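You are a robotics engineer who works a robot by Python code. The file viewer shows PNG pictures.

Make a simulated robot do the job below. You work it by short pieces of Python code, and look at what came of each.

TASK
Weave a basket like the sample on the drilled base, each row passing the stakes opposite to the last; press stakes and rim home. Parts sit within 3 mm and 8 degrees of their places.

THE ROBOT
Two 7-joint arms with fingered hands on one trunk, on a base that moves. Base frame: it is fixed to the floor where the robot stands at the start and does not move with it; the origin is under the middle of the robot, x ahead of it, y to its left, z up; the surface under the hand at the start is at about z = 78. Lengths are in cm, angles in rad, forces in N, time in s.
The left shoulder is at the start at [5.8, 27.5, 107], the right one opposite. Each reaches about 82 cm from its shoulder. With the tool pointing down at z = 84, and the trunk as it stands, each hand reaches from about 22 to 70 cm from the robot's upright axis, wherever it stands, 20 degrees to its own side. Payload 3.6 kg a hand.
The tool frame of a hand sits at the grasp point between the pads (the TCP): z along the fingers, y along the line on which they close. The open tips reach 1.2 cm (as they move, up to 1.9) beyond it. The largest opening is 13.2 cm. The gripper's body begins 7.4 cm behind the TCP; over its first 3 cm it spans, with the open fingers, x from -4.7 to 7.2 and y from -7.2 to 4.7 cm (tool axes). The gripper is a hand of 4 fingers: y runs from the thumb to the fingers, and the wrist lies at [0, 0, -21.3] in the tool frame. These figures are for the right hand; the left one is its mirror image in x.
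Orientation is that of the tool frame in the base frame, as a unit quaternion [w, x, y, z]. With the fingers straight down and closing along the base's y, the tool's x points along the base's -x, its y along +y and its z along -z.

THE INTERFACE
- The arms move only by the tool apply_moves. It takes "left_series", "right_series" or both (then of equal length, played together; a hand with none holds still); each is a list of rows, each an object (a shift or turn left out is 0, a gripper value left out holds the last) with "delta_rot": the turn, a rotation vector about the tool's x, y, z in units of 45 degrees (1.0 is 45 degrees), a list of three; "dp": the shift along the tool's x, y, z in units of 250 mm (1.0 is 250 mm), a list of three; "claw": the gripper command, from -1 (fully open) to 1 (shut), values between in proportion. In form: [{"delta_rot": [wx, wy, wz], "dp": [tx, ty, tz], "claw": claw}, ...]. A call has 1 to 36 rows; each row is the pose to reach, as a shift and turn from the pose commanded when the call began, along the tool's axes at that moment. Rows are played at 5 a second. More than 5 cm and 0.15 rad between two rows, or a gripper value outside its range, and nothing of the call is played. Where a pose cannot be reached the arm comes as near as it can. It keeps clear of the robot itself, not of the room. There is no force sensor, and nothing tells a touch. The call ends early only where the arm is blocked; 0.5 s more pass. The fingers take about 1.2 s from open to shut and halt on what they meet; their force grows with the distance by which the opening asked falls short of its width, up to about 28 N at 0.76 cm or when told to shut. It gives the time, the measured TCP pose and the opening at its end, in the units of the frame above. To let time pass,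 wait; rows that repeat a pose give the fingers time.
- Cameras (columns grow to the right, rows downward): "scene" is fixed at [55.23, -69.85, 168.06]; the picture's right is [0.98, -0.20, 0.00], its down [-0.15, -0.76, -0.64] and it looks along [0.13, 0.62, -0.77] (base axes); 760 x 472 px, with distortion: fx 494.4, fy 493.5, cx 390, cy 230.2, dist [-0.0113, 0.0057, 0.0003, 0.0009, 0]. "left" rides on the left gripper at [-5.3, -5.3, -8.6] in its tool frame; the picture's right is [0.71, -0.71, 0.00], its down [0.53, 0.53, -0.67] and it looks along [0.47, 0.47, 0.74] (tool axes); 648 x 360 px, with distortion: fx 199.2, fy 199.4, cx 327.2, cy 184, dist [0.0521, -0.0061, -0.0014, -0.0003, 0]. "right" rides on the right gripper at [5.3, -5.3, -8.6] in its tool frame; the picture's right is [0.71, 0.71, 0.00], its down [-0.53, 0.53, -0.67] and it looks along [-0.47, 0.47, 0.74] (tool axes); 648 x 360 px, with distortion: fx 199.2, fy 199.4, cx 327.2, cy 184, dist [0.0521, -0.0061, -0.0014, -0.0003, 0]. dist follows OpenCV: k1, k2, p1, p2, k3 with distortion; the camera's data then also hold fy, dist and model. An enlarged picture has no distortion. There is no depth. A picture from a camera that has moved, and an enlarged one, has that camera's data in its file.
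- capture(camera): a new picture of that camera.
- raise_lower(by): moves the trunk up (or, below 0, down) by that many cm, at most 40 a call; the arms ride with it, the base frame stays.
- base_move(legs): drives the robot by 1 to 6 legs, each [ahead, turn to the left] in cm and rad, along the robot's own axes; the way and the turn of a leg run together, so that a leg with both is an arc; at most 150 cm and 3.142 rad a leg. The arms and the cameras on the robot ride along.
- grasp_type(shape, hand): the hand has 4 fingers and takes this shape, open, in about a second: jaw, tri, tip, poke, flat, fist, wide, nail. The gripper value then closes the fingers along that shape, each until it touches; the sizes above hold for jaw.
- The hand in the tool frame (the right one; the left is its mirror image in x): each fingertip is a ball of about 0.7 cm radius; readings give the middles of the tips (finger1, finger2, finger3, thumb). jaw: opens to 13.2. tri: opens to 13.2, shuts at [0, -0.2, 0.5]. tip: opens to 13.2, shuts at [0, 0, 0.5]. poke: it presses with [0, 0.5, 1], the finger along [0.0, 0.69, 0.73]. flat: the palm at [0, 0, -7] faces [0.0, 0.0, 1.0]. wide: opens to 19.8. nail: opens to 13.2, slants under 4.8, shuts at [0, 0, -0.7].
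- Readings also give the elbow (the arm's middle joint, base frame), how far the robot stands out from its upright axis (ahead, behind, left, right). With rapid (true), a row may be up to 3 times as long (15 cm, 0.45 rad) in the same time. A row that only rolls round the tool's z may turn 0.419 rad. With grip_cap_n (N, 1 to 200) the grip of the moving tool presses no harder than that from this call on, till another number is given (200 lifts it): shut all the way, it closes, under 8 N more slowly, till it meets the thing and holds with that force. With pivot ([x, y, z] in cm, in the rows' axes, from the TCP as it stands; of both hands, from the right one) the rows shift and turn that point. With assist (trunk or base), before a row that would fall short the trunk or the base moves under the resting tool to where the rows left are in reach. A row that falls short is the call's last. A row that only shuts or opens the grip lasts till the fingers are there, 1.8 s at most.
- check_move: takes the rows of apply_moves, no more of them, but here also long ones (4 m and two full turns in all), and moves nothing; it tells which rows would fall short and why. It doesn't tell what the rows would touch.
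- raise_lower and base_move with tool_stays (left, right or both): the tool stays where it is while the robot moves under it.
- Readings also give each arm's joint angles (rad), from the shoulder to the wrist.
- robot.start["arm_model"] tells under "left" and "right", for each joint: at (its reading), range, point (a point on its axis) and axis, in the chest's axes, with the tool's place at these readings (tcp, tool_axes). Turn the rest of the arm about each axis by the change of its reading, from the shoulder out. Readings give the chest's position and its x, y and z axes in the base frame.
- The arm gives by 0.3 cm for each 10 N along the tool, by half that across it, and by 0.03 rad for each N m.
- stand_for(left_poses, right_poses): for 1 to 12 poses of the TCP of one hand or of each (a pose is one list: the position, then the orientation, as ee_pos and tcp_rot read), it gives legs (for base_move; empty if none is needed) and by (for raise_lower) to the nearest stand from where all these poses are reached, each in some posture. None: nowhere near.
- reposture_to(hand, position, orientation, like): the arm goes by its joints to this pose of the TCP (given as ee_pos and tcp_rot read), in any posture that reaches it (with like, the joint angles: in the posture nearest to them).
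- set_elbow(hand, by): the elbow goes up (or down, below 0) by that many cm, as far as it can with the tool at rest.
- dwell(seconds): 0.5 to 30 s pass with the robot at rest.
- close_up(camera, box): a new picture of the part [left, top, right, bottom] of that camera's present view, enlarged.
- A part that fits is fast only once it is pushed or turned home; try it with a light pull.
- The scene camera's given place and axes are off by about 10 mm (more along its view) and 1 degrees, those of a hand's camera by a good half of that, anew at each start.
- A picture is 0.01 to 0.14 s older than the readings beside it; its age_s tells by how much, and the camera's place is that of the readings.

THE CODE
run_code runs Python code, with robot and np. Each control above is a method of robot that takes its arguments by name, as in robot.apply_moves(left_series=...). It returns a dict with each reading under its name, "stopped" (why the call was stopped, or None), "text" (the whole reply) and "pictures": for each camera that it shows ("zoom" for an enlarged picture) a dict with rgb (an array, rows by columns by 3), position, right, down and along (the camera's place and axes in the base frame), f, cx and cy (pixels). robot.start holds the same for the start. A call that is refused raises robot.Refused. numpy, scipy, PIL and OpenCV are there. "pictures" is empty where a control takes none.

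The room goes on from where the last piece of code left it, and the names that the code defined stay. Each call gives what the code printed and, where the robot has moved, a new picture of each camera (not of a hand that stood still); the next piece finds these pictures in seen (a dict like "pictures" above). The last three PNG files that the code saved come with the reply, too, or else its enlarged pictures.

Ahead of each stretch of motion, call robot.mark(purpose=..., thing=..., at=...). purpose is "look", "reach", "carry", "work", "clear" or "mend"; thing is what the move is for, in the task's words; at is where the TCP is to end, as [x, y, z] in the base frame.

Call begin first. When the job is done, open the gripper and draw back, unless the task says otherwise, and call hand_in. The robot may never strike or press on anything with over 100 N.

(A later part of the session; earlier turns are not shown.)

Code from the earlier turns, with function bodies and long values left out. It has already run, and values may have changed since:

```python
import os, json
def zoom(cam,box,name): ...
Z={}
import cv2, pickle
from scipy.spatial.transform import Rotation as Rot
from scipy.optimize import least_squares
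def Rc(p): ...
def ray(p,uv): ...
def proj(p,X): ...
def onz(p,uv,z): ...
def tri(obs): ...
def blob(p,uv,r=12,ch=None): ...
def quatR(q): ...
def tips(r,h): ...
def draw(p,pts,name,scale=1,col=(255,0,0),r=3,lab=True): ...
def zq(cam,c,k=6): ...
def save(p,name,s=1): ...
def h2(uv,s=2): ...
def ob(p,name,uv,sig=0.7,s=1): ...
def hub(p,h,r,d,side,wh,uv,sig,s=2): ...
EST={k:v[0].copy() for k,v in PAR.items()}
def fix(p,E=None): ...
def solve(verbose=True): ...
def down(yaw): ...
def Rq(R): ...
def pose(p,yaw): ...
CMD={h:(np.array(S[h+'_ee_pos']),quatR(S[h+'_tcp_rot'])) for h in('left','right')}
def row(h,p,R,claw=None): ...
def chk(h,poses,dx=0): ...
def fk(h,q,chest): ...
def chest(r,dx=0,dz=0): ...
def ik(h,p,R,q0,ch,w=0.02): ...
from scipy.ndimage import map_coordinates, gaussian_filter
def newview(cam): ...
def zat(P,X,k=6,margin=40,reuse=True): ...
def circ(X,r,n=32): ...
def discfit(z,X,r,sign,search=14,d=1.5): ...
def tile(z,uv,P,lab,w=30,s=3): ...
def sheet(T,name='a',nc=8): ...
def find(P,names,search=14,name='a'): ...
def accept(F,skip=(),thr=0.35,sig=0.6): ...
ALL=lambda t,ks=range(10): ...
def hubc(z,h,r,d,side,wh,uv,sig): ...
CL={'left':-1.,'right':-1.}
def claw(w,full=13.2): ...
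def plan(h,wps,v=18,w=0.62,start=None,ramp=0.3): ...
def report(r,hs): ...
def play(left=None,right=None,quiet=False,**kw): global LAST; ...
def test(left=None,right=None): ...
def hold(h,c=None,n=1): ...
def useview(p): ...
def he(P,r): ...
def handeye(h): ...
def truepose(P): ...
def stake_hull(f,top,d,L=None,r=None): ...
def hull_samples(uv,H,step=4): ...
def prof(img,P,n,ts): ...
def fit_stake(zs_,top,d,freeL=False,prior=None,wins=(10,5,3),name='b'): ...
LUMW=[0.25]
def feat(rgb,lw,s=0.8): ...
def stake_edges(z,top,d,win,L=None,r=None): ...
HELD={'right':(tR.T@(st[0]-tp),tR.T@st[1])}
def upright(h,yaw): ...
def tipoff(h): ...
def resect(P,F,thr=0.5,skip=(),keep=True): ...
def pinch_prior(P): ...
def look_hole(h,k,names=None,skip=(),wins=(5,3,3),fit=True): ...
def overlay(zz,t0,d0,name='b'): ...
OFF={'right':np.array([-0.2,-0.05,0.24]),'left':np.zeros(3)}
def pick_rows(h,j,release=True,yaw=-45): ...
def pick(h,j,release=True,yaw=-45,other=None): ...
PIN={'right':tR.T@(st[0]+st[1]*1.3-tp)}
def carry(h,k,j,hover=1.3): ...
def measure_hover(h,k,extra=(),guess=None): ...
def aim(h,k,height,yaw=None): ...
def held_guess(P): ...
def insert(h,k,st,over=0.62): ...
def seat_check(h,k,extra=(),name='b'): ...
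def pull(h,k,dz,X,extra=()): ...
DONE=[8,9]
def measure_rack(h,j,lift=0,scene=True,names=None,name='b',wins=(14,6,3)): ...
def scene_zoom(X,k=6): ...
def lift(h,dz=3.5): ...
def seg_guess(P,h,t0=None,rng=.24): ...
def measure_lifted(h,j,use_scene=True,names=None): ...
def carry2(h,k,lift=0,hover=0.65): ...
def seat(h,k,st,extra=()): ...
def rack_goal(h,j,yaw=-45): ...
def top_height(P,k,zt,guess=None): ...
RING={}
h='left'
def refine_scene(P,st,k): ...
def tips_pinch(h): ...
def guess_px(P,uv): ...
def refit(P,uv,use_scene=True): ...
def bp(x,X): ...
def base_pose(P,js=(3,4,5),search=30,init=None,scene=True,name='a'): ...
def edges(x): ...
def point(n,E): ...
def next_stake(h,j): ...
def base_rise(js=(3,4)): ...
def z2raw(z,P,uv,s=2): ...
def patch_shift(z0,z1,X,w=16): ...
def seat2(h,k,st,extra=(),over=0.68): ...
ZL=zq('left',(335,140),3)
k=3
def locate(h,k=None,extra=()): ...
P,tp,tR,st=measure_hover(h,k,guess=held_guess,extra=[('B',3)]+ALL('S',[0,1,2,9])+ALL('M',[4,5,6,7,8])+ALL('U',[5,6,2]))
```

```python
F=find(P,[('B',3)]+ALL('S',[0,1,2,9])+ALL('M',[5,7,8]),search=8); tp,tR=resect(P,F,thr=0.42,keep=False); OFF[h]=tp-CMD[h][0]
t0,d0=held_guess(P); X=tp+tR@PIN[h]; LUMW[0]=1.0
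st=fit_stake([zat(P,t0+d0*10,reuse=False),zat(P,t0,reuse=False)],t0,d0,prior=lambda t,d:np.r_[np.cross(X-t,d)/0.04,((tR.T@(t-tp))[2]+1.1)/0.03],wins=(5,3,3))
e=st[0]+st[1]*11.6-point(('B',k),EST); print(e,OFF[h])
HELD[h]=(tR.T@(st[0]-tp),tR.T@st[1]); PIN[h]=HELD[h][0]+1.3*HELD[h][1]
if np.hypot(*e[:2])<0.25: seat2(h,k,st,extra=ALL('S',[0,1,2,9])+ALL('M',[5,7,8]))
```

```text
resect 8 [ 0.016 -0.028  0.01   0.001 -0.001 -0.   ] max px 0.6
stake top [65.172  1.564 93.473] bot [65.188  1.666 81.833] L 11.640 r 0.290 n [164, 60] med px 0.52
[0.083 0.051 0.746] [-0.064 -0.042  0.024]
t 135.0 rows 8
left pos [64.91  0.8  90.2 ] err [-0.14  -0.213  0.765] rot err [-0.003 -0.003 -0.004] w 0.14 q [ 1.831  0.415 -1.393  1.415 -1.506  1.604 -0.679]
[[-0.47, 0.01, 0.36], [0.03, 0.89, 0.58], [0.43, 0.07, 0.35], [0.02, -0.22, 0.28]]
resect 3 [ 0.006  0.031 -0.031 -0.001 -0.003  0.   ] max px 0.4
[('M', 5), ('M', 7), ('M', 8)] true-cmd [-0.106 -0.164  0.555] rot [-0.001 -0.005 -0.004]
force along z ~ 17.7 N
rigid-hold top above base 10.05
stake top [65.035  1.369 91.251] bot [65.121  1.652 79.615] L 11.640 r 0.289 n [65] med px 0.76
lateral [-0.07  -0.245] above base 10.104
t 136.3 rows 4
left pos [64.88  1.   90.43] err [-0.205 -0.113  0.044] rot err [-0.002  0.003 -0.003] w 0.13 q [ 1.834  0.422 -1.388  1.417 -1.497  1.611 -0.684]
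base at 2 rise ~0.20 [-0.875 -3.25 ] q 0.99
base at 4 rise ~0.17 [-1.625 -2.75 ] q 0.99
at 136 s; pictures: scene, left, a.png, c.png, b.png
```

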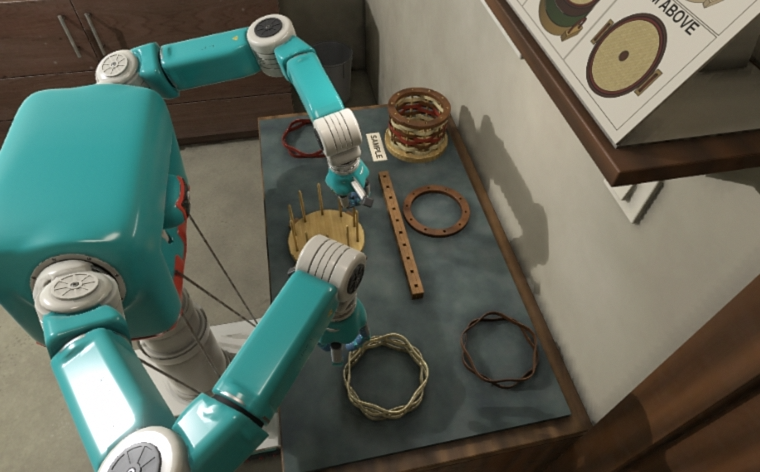

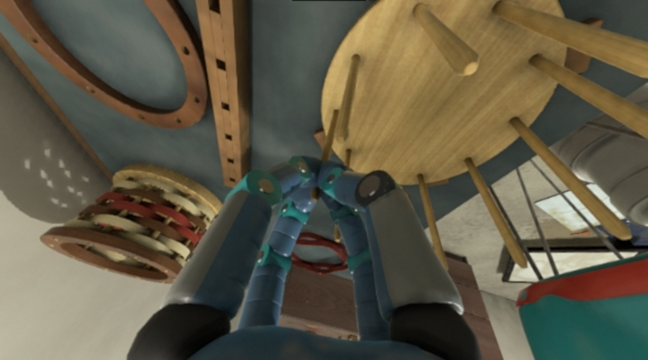

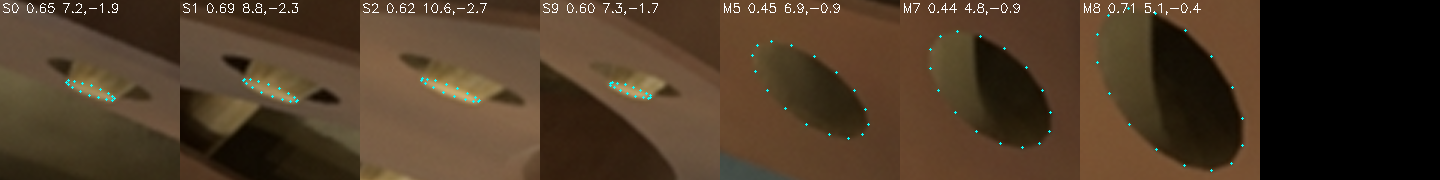

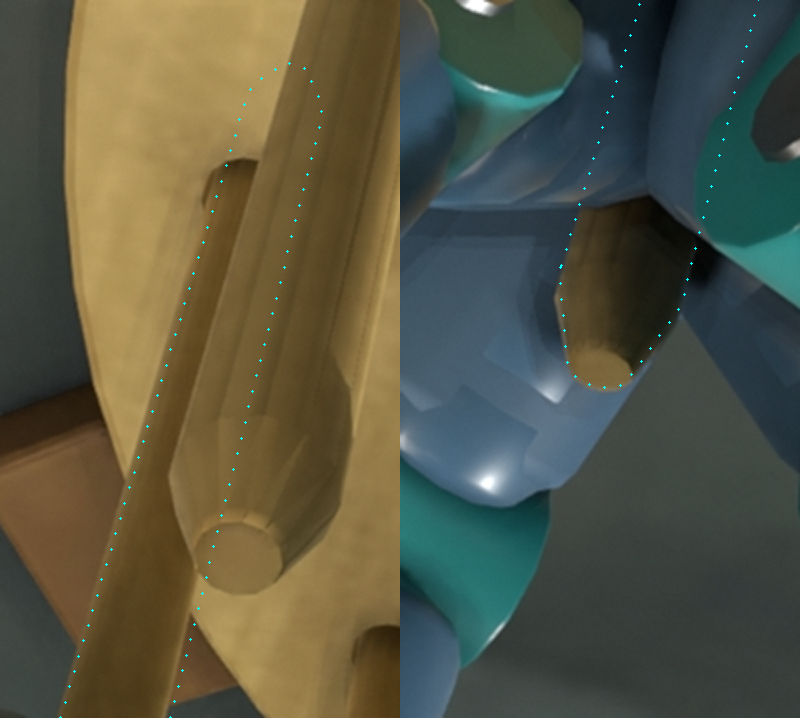

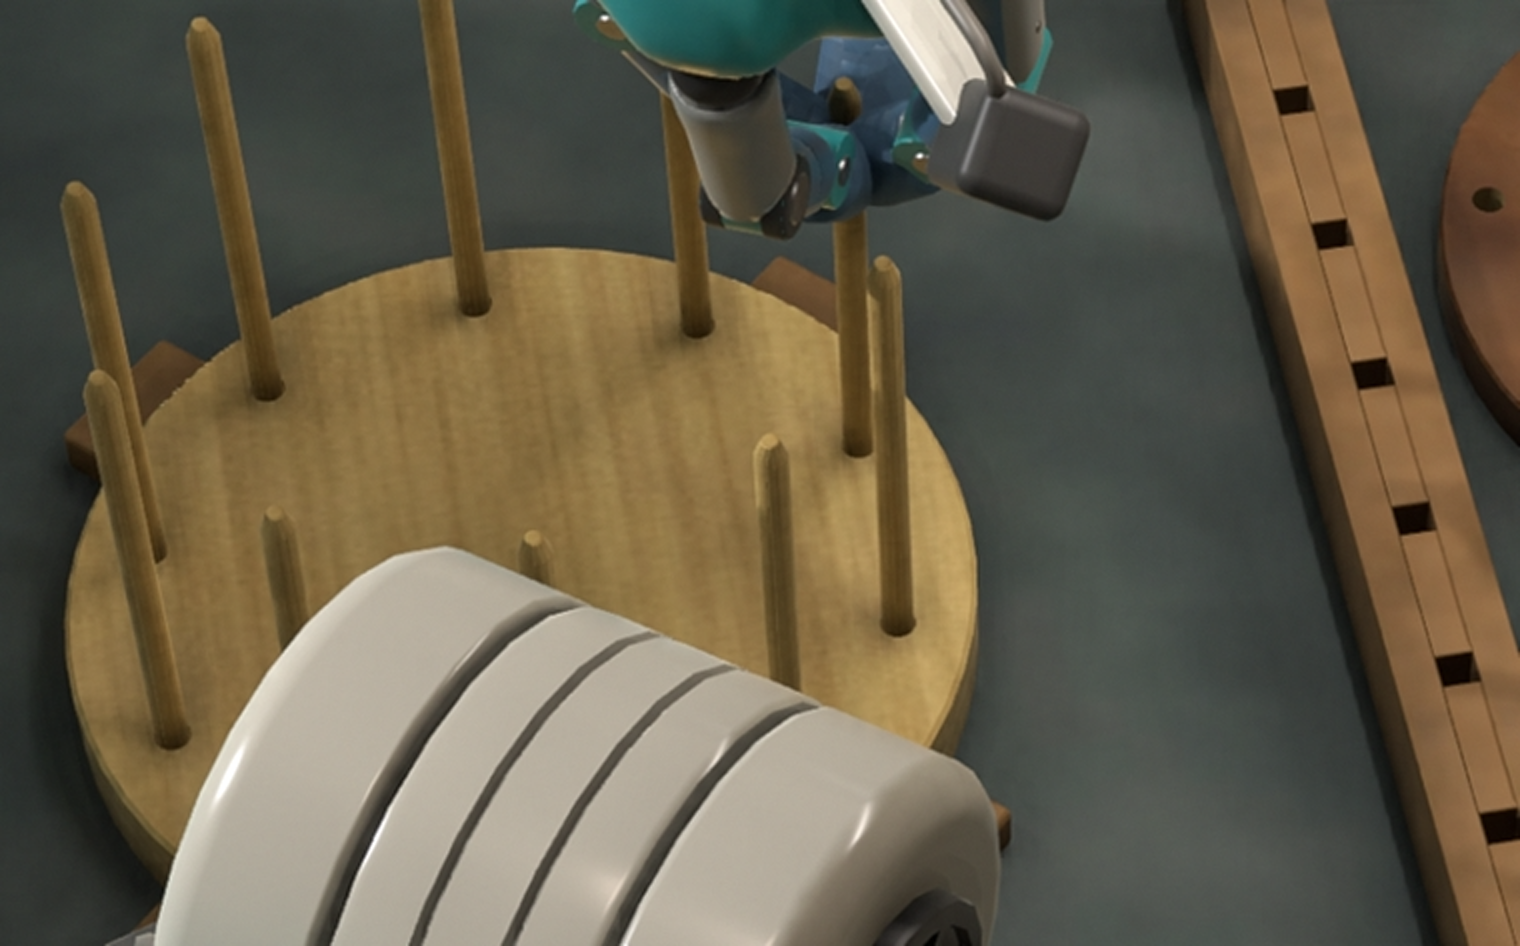

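```python
DONE.append(3)
c=CMD['left'][0]; gl=np.array([52.5,31.3,95.])
trL=plan('left',[dict(p=c+[0,0,5.5],b=2,v=12),dict(p=gl,R=-40,v=22)],start=(c,CMD['left'][1],claw(2.0))); assert test(left=trL)
robot.mark(purpose='clear',thing='stake',at=gl.tolist())
play(left=hold('left',claw(2.0)),quiet=True); play(left=trL)
robot.mark(purpose='reach',thing='cream row',at=CMD['right'][0].tolist())
r=robot.grasp_type(shape='tip',hand='right'); CL['right']=-1.; LAST=r; print(r['right_fingertips'],r['right_grip_width'],r['right_ee_pos'])
zs=scene_zoom([58,-33,96],4); save(zs,'b',2)
zs=scene_zoom([58.4,0,87],5); draw(zs,proj(fix(zs),np.vstack([point(('B',j),EST)+[0,0,dz_] for j in range(10) for dz_ in(0,10.2)])),'c',2,r=2,lab=False)
```

```text
t 140.3 rows 11
left pos [52.28 31.3  95.07] err [-0.22  0.    0.07] rot err [-0.005  0.004  0.004] w 2.12 q [ 1.564  1.559 -1.133  2.232 -1.208  1.606 -1.216]
[[9.21, -0.02, -0.64], [0.01, 7.11, 0.56], [-9.24, -0.05, -0.74], [0.06, -7.12, 0.63]] 12.69 [57.35, -33.49, 95.18]
at 141 s; pictures: scene, right, left, b.png, c.png
```

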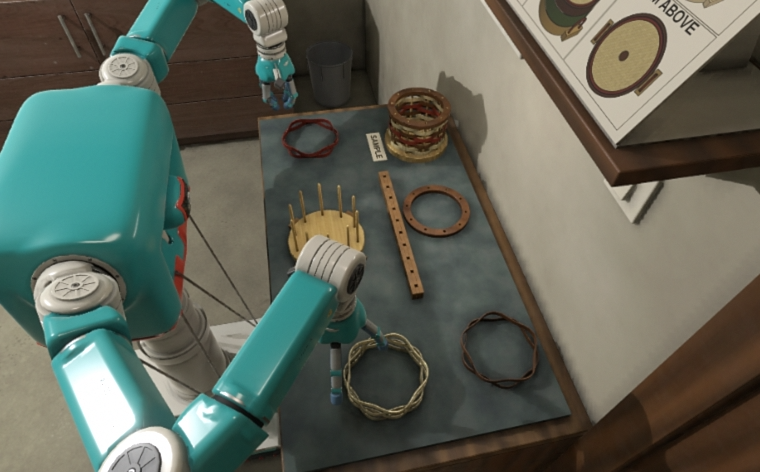

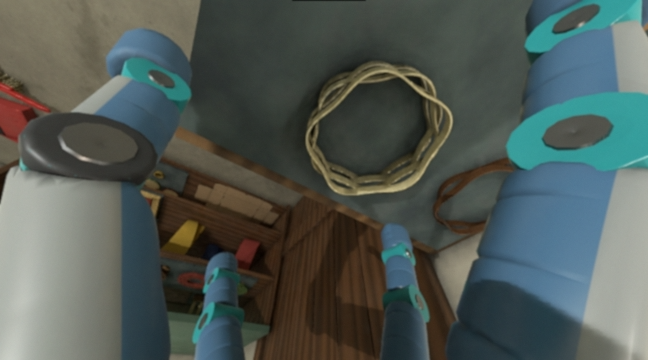

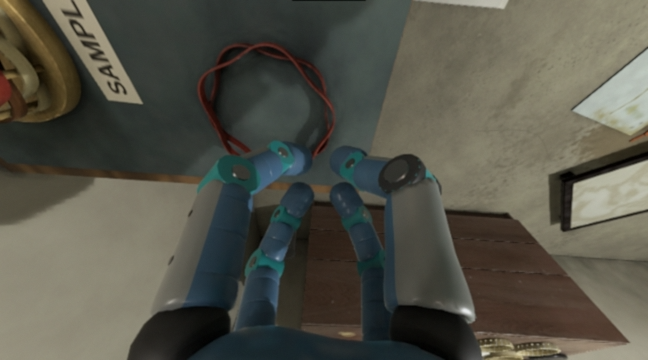

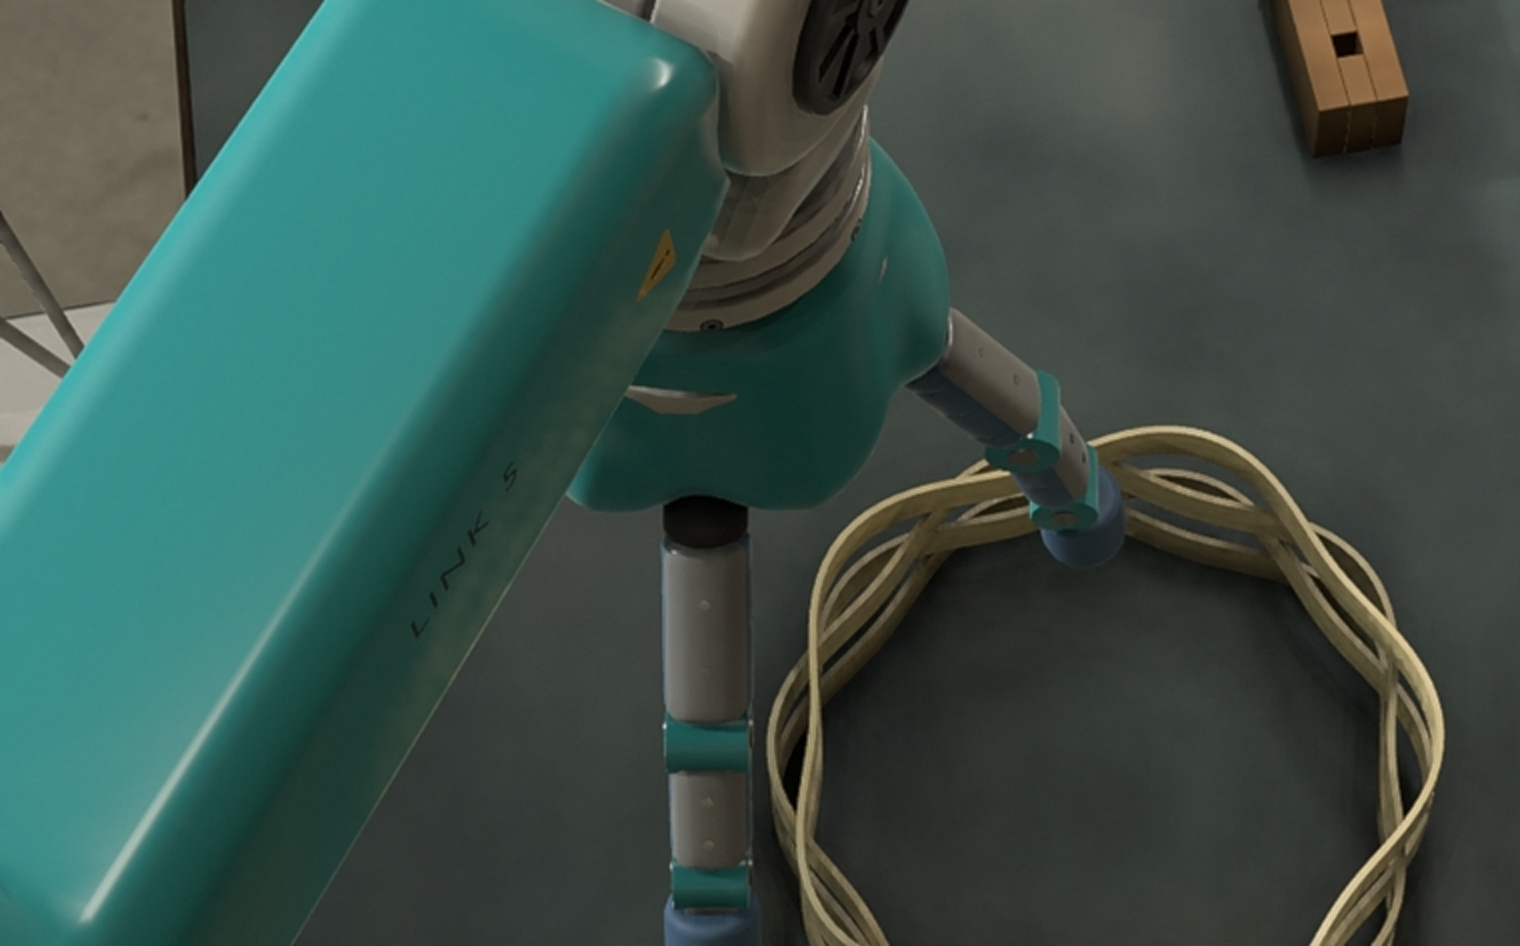

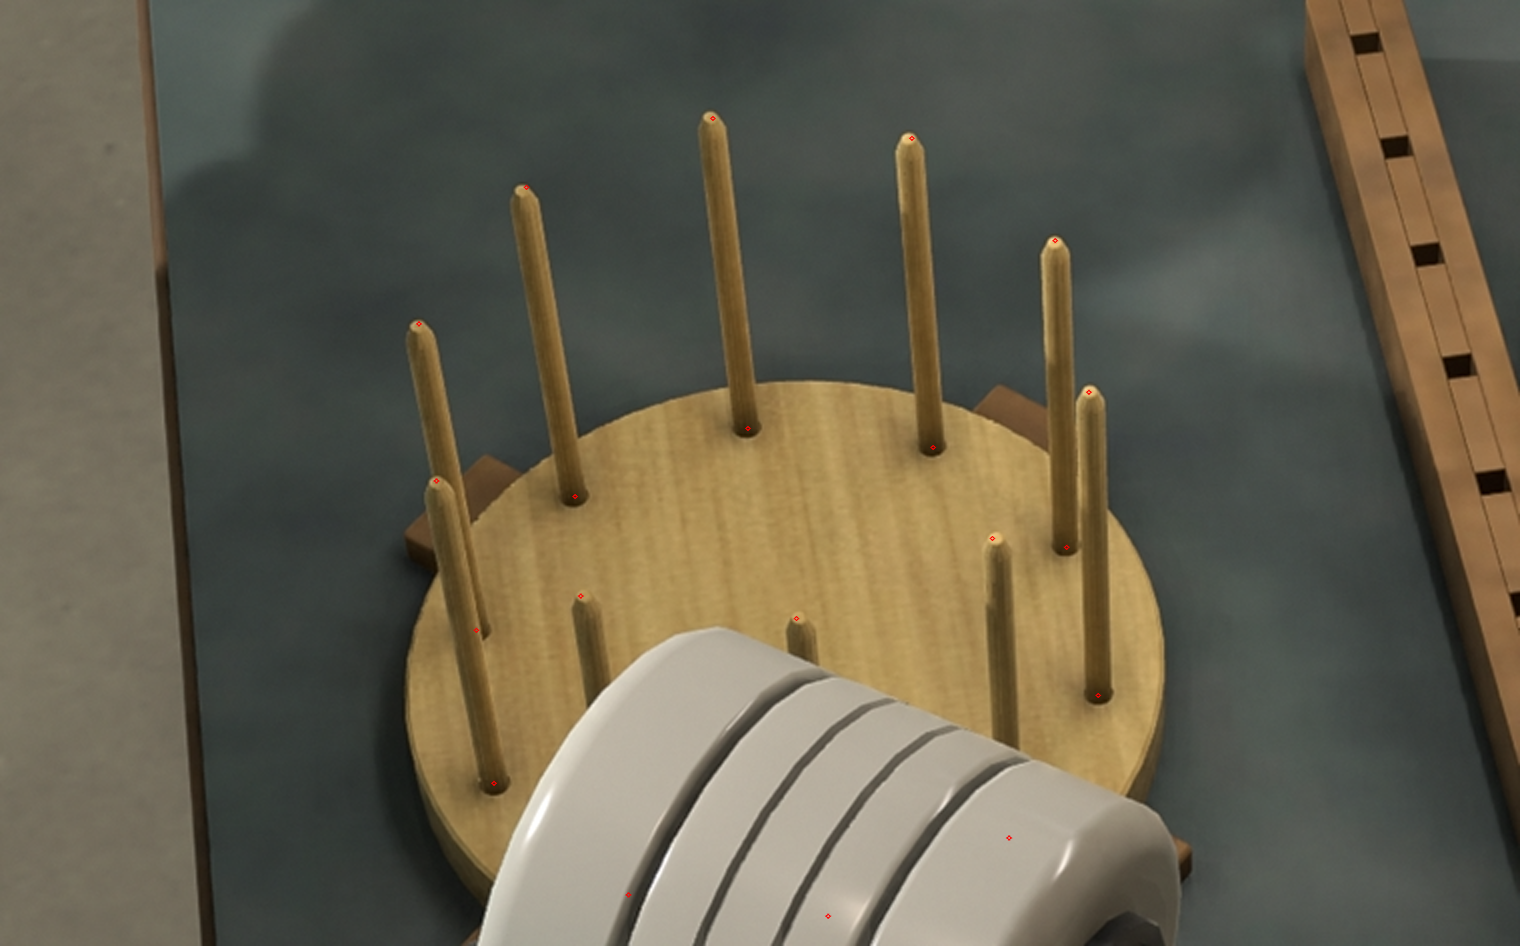

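```python
RG=dict(R=7.0,A=0.54,t=0.2,H=1.0)
def ring_local(th,G=None):
    G=G or RG; r=G['R']+G['A']*np.cos(5*th); dr=-5*G['A']*np.sin(5*th)
    er=np.c_[np.cos(th),np.sin(th),0*th]; et=np.c_[-np.sin(th),np.cos(th),0*th]
    T=er*dr[:,None]+et*r[:,None]; T/=np.linalg.norm(T,axis=1)[:,None]
    return er*r[:,None],T,np.c_[T[:,1],-T[:,0],0*th]
CS=np.array([[1,0],[-1,0],[1,-1],[-1,-1]])
def ring_pts(p,R,th,ci,G=None):
    G=G or RG; C,T,N=ring_local(th,G); X=C+N*(CS[ci,0]*G['t']/2)[:,None]; X[:,2]=CS[ci,1]*G['H']
    return p+X@R.T,T@R.T
def ring_edges(f,p,R,n=240,G=None,crease=True):
    th=np.linspace(0,2*np.pi,n,endpoint=False); U=[];
    for c in range(4):
        X,T=ring_pts(p,R,th,np.full(n,c),G); U.append(proj(f,X))
    dep=((X-f['position'])@f['along'])
    t=proj(f,X+T*0.02)-U[-1]; nn=np.c_[t[:,1],-t[:,0]]; nn/=np.linalg.norm(nn,axis=1)[:,None]+1e-9
    U=np.array(U); s=(U*nn).sum(2); a,b=s.argmax(0),s.argmin(0); i=np.arange(n)
    out=[(th,a,U[a,i],nn),(th,b,U[b,i],-nn)]
    H,W=f['rgb'].shape[:2]
    th,ci,uv,nn=[np.concatenate([o[k] for o in out]) for k in range(4)]
    m=(uv[:,0]>3)&(uv[:,0]<W-4)&(uv[:,1]>3)&(uv[:,1]<H-4)&(np.tile(dep,2)>2)
    return th[m],ci[m],uv[m],nn[m]
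def ringcol(rgb,col):
    a=rgb.astype(float)+1; r,g,b=a[...,0],a[...,1],a[...,2]
    if col=='cream': return (r>1.17*b)&(g>0.8*r)&(r>=0.98*g)
    if col=='red': return (r>1.6*g)
    return (r>1.18*g)&(r>1.35*b)
def ring_search(z,col,zt,c0,rng=0.8,phis=None):
    f=fix(z); Fe=feat(z['rgb'],1.0,1.0); gx=cv2.Sobel(Fe,cv2.CV_64F,1,0)/8; gy=cv2.Sobel(Fe,cv2.CV_64F,0,1)/8; M=ringcol(gaussian_filter(z['rgb'].astype(float),(1,1,0)),col); H,W=M.shape
    def sc(x,y,ph):
        th,ci,uv,nn=ring_edges(f,np.array([x,y,zt]),Rot.from_euler('z',ph).as_matrix(),80); q=np.round(uv).astype(int); qi=np.clip(np.round(uv-2*nn).astype(int),0,[W-1,H-1])
        g=np.linalg.norm(gx[q[:,1],q[:,0]]*nn[:,:1]+gy[q[:,1],q[:,0]]*nn[:,1:],axis=1)
        return np.sum(np.sqrt(g)*M[qi[:,1],qi[:,0]])/160
    out=[(sc(c0[0]+x,c0[1]+y,np.radians(ph)),c0[0]+x,c0[1]+y,ph) for ph in (phis if phis is not None else np.arange(0,72,3)) for x in np.arange(-rng,rng+.01,.1) for y in np.arange(-rng,rng+.01,.1)]
    out.sort(reverse=True); print('search',np.array(out[0]),'runner-up (other phase)',next((np.array(o) for o in out if abs((o[3]-out[0][3]+36)%72-36)>10),None))
    return np.array([out[0][1],out[0][2],zt]),Rot.from_euler('z',out[0][3],degrees=True).as_matrix()
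def ring_fit(zz,col,p,R,flat=False,shape=False,wins=(0.2,0.1,0.05),prior=None,name='b',scale=1.5):
    fs=[fix(z) for z in zz]; Fes=[feat(z['rgb'],0.6) for z in zz]; Ms=[ringcol(gaussian_filter(z['rgb'].astype(float),(.8,.8,0)),col).astype(float) for z in zz]
    G=dict(RG); keys=['R','A','t','H']
    for w in wins:
        E=[]
        for f,Fe,M in zip(fs,Fes,Ms):
            th,ci,uv,nn=ring_edges(f,p,R,G=G); X,_=ring_pts(p,R,th,ci,G); pp=f['f']/((X-f['position'])@f['along'])
            win=np.maximum(w*pp,2.0); ts=np.arange(-win.max()-3,win.max()+3.01,.25) if len(th) else None
            if ts is None: E.append(None); continue
            A=prof(Fe,uv,nn,ts); g=np.linalg.norm(A[:,8:]-A[:,:-8],axis=2); tt=ts[4:-4]
            Q=uv[:,None,:]+nn[:,None,:]*(tt-2)[None,:,None]; ins=map_coordinates(M,[Q[...,1],Q[...,0]],order=1,mode='nearest')>0.5
            g=g*ins*(np.abs(tt)[None]<=win[:,None])*np.exp(-0.5*(tt[None]/win[:,None])**2); k=g.argmax(1); ok=(g.max(1)>7)&(np.abs(tt[k])<win-0.3)
            E.append((th[ok],ci[ok],(uv+nn*tt[k][:,None])[ok],nn[ok]))
        def un(x): return p+x[:3],Rot.from_rotvec(x[3:6]).as_matrix()@R,{k:G[k]+x[6+i] for i,k in enumerate(keys)}
        def raw(x):
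            pp,RR,GG=un(x); return np.concatenate([((proj(f,ring_pts(pp,RR,e[0],e[1],GG)[0])-e[2])*e[3]).sum(1) for f,e in zip(fs,E) if e is not None and len(e[0])])
        def res(x):
            r=raw(x); r=np.sign(r)*np.sqrt(np.log1p((r/1.0)**2))/0.7; pp,RR,GG=un(x)
            o=[r,x[6:]/(0.05 if shape else 1e-4),x[:3]/3,x[3:6]/0.5]
            if flat: o.append(RR[:2,2]/0.0005)
            if prior: o.append(prior(pp,RR))
            return np.concatenate(o)
        s=least_squares(res,np.zeros(10),x_scale=[.02]*3+[.003]*3+[.01]*4); r=raw(s.x); p,R,G=un(s.x)
    T=[]
    for z,f,e in zip(zz,fs,E):
        im=cv2.resize(z['rgb'],None,fx=scale,fy=scale,interpolation=cv2.INTER_CUBIC)
        for q in ring_edges(f,p,R,G=G)[2]: cv2.circle(im,tuple(int(round(a)) for a in (q+.5)*scale-.5),1,(0,255,255),-1)
        if e is not None:
            for q in e[2]: cv2.circle(im,tuple(int(round(a)) for a in (q+.5)*scale-.5),1,(255,0,255),-1)
        T.append(im)
    W=max(t.shape[1] for t in T)
    if name: save(np.vstack([np.pad(t,((0,0),(0,W-t.shape[1]),(0,0))) for t in T]),name)
    print('ring centre',p,'phase %.1f'%(np.degrees(np.arctan2(R[1,0],R[0,0]))%72),'normal',R[:,2],'n',[0 if e is None else len(e[0]) for e in E],'med px %.2f'%np.median(np.abs(r)),{k:round(v,3) for k,v in G.items()} if shape else '')
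    return p,R,G
tz=EST['tz'][0]; C0=EST['B'][:3]
P=newview('right'); x=RING['cream']; p0=np.array([x[0],x[1],tz+4]); R0=Rot.from_euler('z',x[4]).as_matrix()
zs=dict(Z['cream'],view='s')
pr,Rr,G=ring_fit([zs],'cream',p0,R0,flat=True,prior=lambda p,R:[(p[2]-tz-4)/0.01],shape=True,name='a')
zr=zat(P,p0-[0,0,0.5],k=2.6,reuse=False)
pr2,Rr2,G=ring_fit([zr],'cream',pr,Rr,flat=True,prior=lambda p,R:[(p[2]-tz-4)/0.01],shape=True,name='b',scale=2)
```

```text
ring centre [ 65.036 -34.169  83.351] phase 59.8 normal [ 0. -0.  1.] n [448] med px 0.21 {'R': np.float64(7.037), 'A': np.float64(0.504), 't': np.float64(0.202), 'H': np.float64(1.08)}
ring centre [ 65.096 -34.292  83.352] phase 59.8 normal [ 0. -0.  1.] n [332] med px 0.36 {'R': np.float64(7.058), 'A': np.float64(0.533), 't': np.float64(0.245), 'H': np.float64(0.896)}
at 141 s; pictures: a.png, b.png
```

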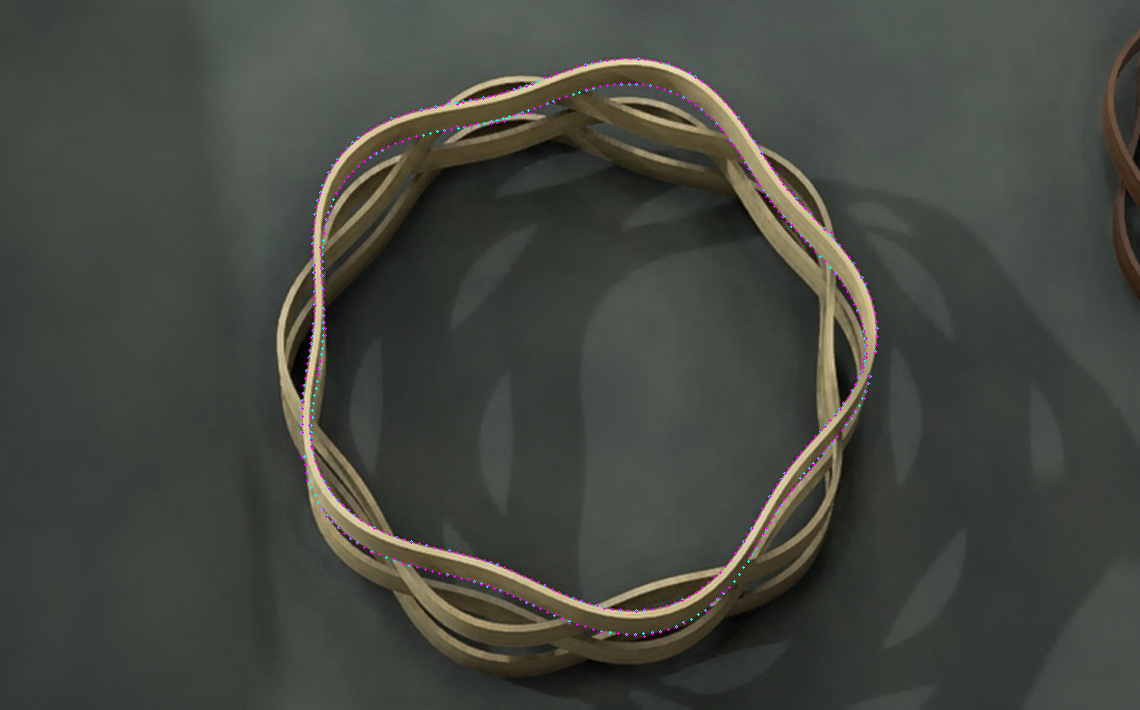

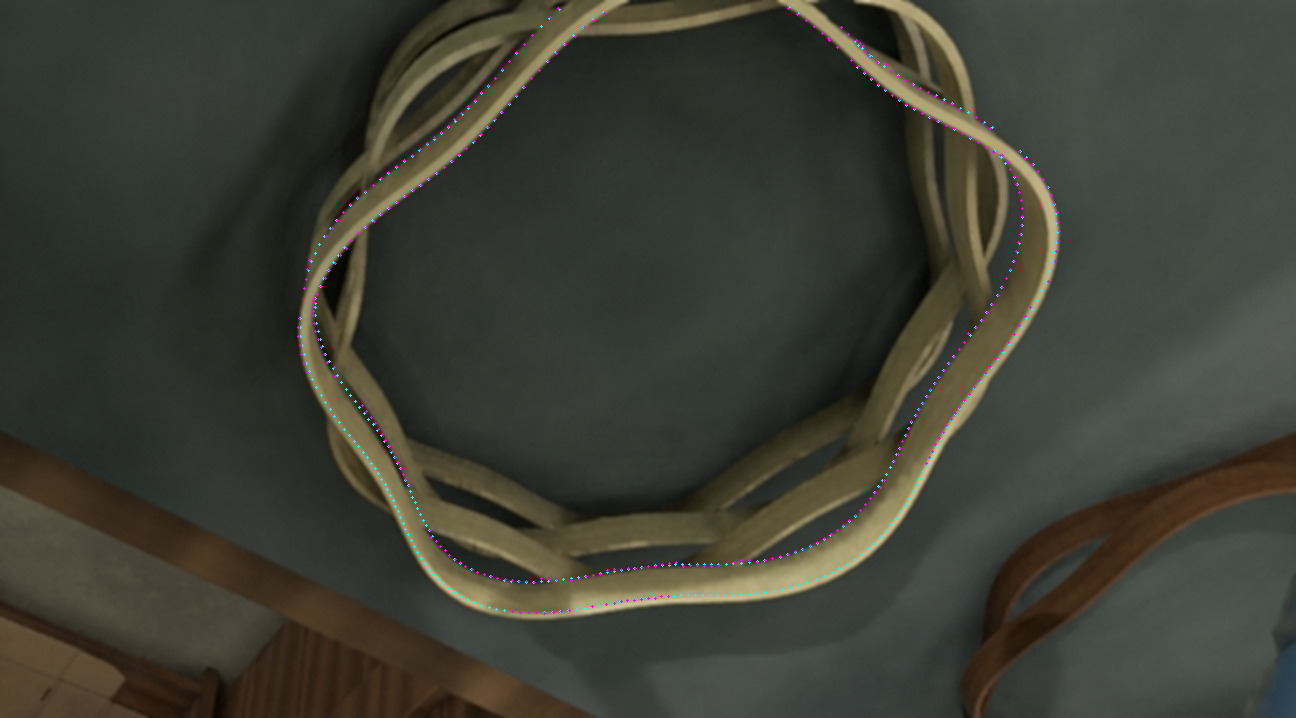

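```python
RG.update(H=1.1,A=0.51)
p0=np.array([65.0,-34.4,tz+4.4])
pr,Rr,G=ring_fit([zs],'cream',p0,Rr,flat=True,prior=lambda p,R:[(p[2]-tz-4.4)/0.01],shape=True,name='a')
zr=zat(P,p0-[0,0,0.5],k=2.2,reuse=False)
pr2,Rr2,G=ring_fit([zr],'cream',pr,Rr,flat=True,prior=lambda p,R:[(p[2]-tz-4.4)/0.01],shape=True,name='b',scale=2)
zb_=dict(Z['brown'],view='s'); x=RING['brown']
ring_fit([zb_],'brown',np.array([x[0]-.03,x[1]-.08,tz+2.2]),Rot.from_euler('z',x[4]).as_matrix(),flat=True,prior=lambda p,R:[(p[2]-tz-2.2)/0.01],shape=True,name='c');
```

```text
ring centre [ 64.992 -34.334  83.751] phase 59.8 normal [ 0. -0.  1.] n [446] med px 0.21 {'R': np.float64(7.004), 'A': np.float64(0.502), 't': np.float64(0.199), 'H': np.float64(1.081)}
ring centre [ 65.011 -34.286  83.751] phase 59.9 normal [ 0. -0.  1.] n [456] med px 0.24 {'R': np.float64(7.035), 'A': np.float64(0.5), 't': np.float64(0.198), 'H': np.float64(1.189)}
ring centre [ 87.668 -32.768  81.551] phase 10.3 normal [ 0. -0.  1.] n [469] med px 0.26 {'R': np.float64(7.0), 'A': np.float64(0.492), 't': np.float64(0.212), 'H': np.float64(1.007)}
at 141 s; pictures: a.png, b.png, c.png
```

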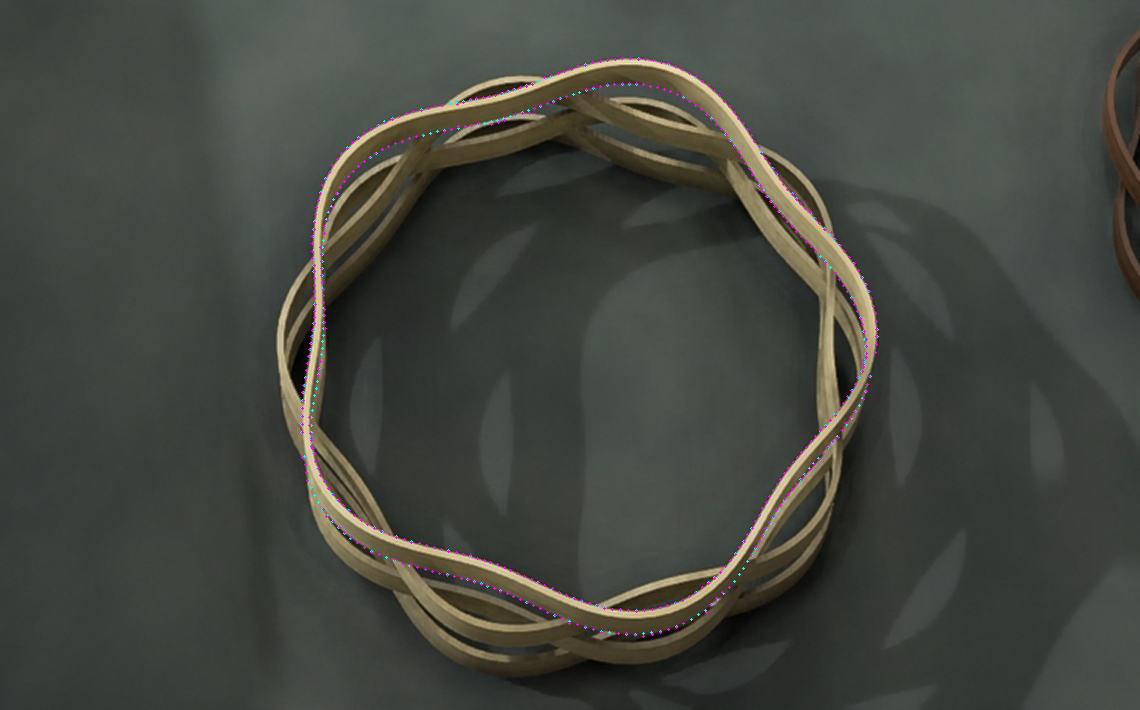

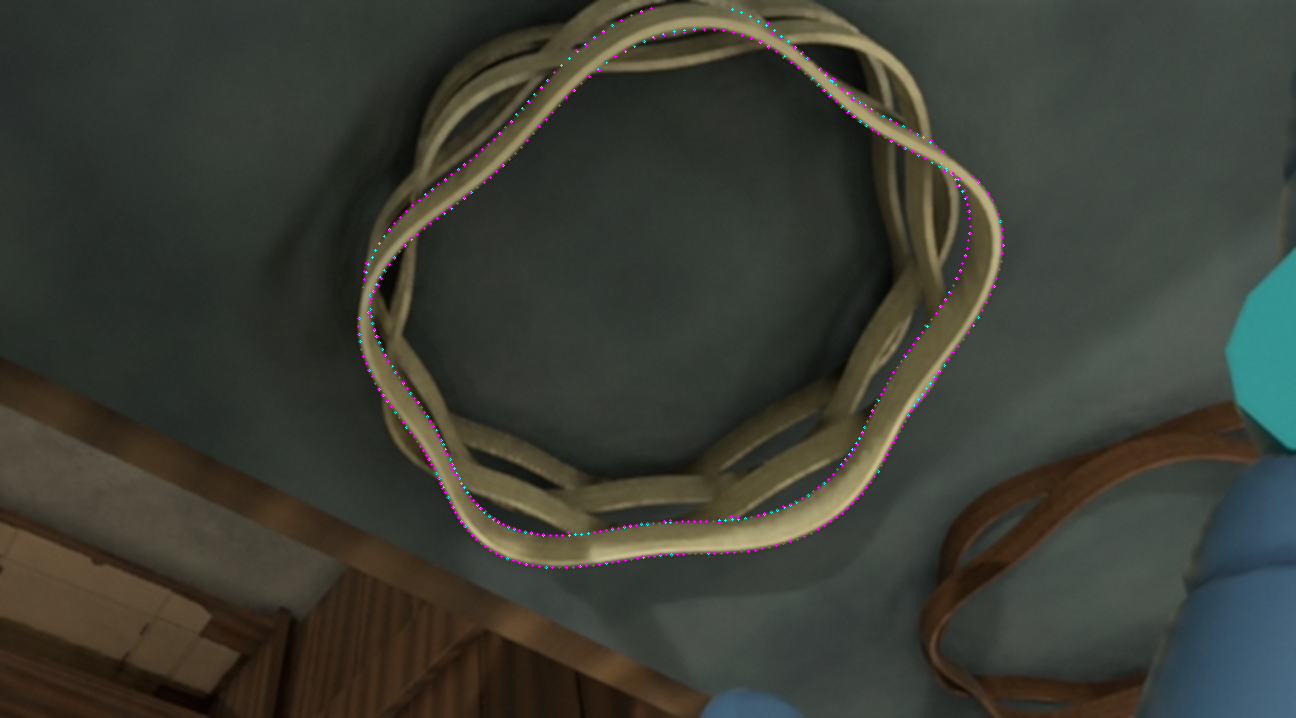

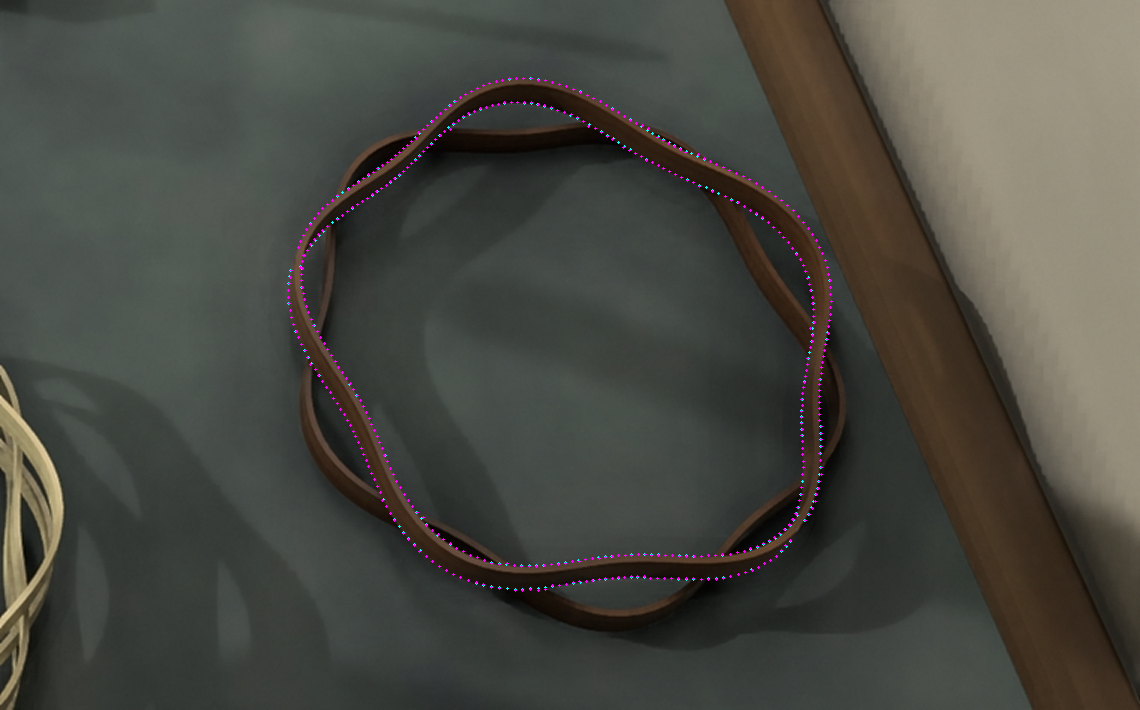

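```python
RG.update(H=1.1,A=0.5,t=0.2,R=7.0)
def pinch_frame(thd):
    C,T,N=ring_local(np.radians([thd])); y=-N[0]; z=np.array([0,0,-1.]); return C[0],np.c_[np.cross(y,z),y,z]
St=np.c_[7*np.cos(np.arange(10)*np.pi/5),7*np.sin(np.arange(10)*np.pi/5),np.zeros(10)]
for thd in(10,12,14,16,18,20,22,24,26):
    C,Rt=pinch_frame(thd); q=((St-C)@Rt)[:,:2]; print(thd,'centre',((-C)@Rt)[:2],[tuple(np.round(q[i],2)) for i in(8,9,0,1,2,3)])
```

```text
10 centre [-1.853  7.083] [(np.float64(5.1), np.float64(7.89)), (np.float64(4.25), np.float64(3.65)), (np.float64(1.07), np.float64(0.72)), (np.float64(-3.23), np.float64(0.22)), (np.float64(-7.0), np.float64(2.34)), (np.float64(-8.81), np.float64(6.27))]
12 centre [-2.075  6.947] [(np.float64(4.81), np.float64(8.24)), (np.float64(4.25), np.float64(3.95)), (np.float64(1.28), np.float64(0.8)), (np.float64(-2.97), np.float64(0.0)), (np.float64(-6.88), np.float64(1.86)), (np.float64(-8.95), np.float64(5.66))]
14 centre [-2.232  6.815] [(np.float64(4.56), np.float64(8.52)), (np.float64(4.26), np.float64(4.21)), (np.float64(1.49), np.float64(0.89)), (np.float64(-2.7), np.float64(-0.17)), (np.float64(-6.72), np.float64(1.44)), (np.float64(-9.02), np.float64(5.1))]
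16 centre [-2.326  6.694] [(np.float64(4.36), np.float64(8.76)), (np.float64(4.3), np.float64(4.43)), (np.float64(1.71), np.float64(0.97)), (np.float64(-2.43), np.float64(-0.3)), (np.float64(-6.52), np.float64(1.09)), (np.float64(-9.01), np.float64(4.63))]
18 centre [-2.354  6.592] [(np.float64(4.24), np.float64(8.95)), (np.float64(4.36), np.float64(4.62)), (np.float64(1.92), np.float64(1.05)), (np.float64(-2.15), np.float64(-0.4)), (np.float64(-6.3), np.float64(0.81)), (np.float64(-8.95), np.float64(4.24))]
20 centre [-2.319  6.513] [(np.float64(4.19), np.float64(9.09)), (np.float64(4.46), np.float64(4.77)), (np.float64(2.14), np.float64(1.12)), (np.float64(-1.88), np.float64(-0.47)), (np.float64(-6.07), np.float64(0.6)), (np.float64(-8.83), np.float64(3.94))]
22 centre [-2.221  6.458] [(np.float64(4.22), np.float64(9.19)), (np.float64(4.6), np.float64(4.88)), (np.float64(2.37), np.float64(1.17)), (np.float64(-1.61), np.float64(-0.52)), (np.float64(-5.83), np.float64(0.46)), (np.float64(-8.67), np.float64(3.72))]
24 centre [-2.062  6.427] [(np.float64(4.34), np.float64(9.25)), (np.float64(4.78), np.float64(4.95)), (np.float64(2.6), np.float64(1.21)), (np.float64(-1.36), np.float64(-0.54)), (np.float64(-5.58), np.float64(0.38)), (np.float64(-8.47), np.float64(3.6))]
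26 centre [-1.841  6.42 ] [(np.float64(4.55), np.float64(9.27)), (np.float64(5.01), np.float64(4.96)), (np.float64(2.84), np.float64(1.22)), (np.float64(-1.11), np.float64(-0.54)), (np.float64(-5.34), np.float64(0.36)), (np.float64(-8.24), np.float64(3.57))]
at 141 s; pictures: none, as the robot has not moved
```

```python
h='right'; TH=14.5
def ring_grasp(p,R,lobe,sg,dz=0.15):
    C,Rt=pinch_frame(sg*TH+72*lobe); X=p+R@C; return X+[0,0,dz],R@Rt
def yawof(R): return float(np.degrees(np.arctan2(R[1,1],R[0,1]))-90)
def choose(p,R,psi,sg):
    ph=np.degrees(np.arctan2(R[1,0],R[0,0])); return int(np.round((psi-ph-sg*TH)/72))
cur=(pr2.copy(),Rr2.copy()); tp,tR=truepose(P); OFFC={'right':np.array([-0.15,-0.08,0.17])}; print(tp-CMD[h][0])
lobe=choose(*cur,189,-1); X,Rg=ring_grasp(*cur,lobe,-1); print(X,yawof(Rg))
g=X+[0,0,1.9]-OFFC[h]; tr=plan(h,[dict(p=g,R=Rg,c=claw(1.8))],v=12); assert test(right=tr)
robot.mark(purpose='reach',thing='cream row',at=g.tolist())
r=play(right=tr); print(r['right_fingertips'])
P=newview(h)
def ring_views(P,p,R,k=2.2):
    f=fix(P); th=np.linspace(0,2*np.pi,40,endpoint=False); uv=proj(f,ring_pts(p,R,th,np.zeros(40,int))[0]); lo=np.clip(uv.min(0)-8,0,None); hi=np.minimum(uv.max(0)+8,[648,360])
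    k=min(648/(hi[0]-lo[0]),360/(hi[1]-lo[1]),4); z=zq(P['cam'],(lo+hi)/2,max(k,1.05)); z['view']=P['view']; return z
zr=ring_views(P,*cur)
p1,R1,_=ring_fit([zr],'cream',*cur,flat=True,scale=2)
tp,tR=truepose(P); X1,Rg1=ring_grasp(p1,R1,lobe,-1,0); print('band top in tool',tR.T@(X1-tp),'yaw err',yawof(Rg1)-yawof(tR),'true-cmd',tp-CMD[h][0]-(p1-cur[0]))
zs=scene_zoom(X+[0,0,2]); save(zs,'c',2)
```

```text
[-0.236  0.089  0.257]
[ 57.956 -35.452  83.902] -99.05952396800764
t 143.3 rows 8
right pos [ 58.08 -35.49  85.61] err [-0.026 -0.118 -0.022] rot err [ 0.     0.005 -0.   ] w 2.86 q [ 1.297  1.487 -1.171  2.049  1.686 -1.468  1.016]
[[9.59, 0.01, -0.94], [0.0, 1.88, 0.48], [-9.65, -0.01, -1.01], [-0.04, -2.28, 0.47]]
ring centre [ 64.91  -34.257  83.756] phase 59.9 normal [-0. -0.  1.] n [326] med px 0.21 
band top in tool [-0.032  0.019  1.962] yaw err -0.09150799171253254 true-cmd [-0.154 -0.058  0.077]
at 143 s; pictures: scene, right, b.png, c.png
```

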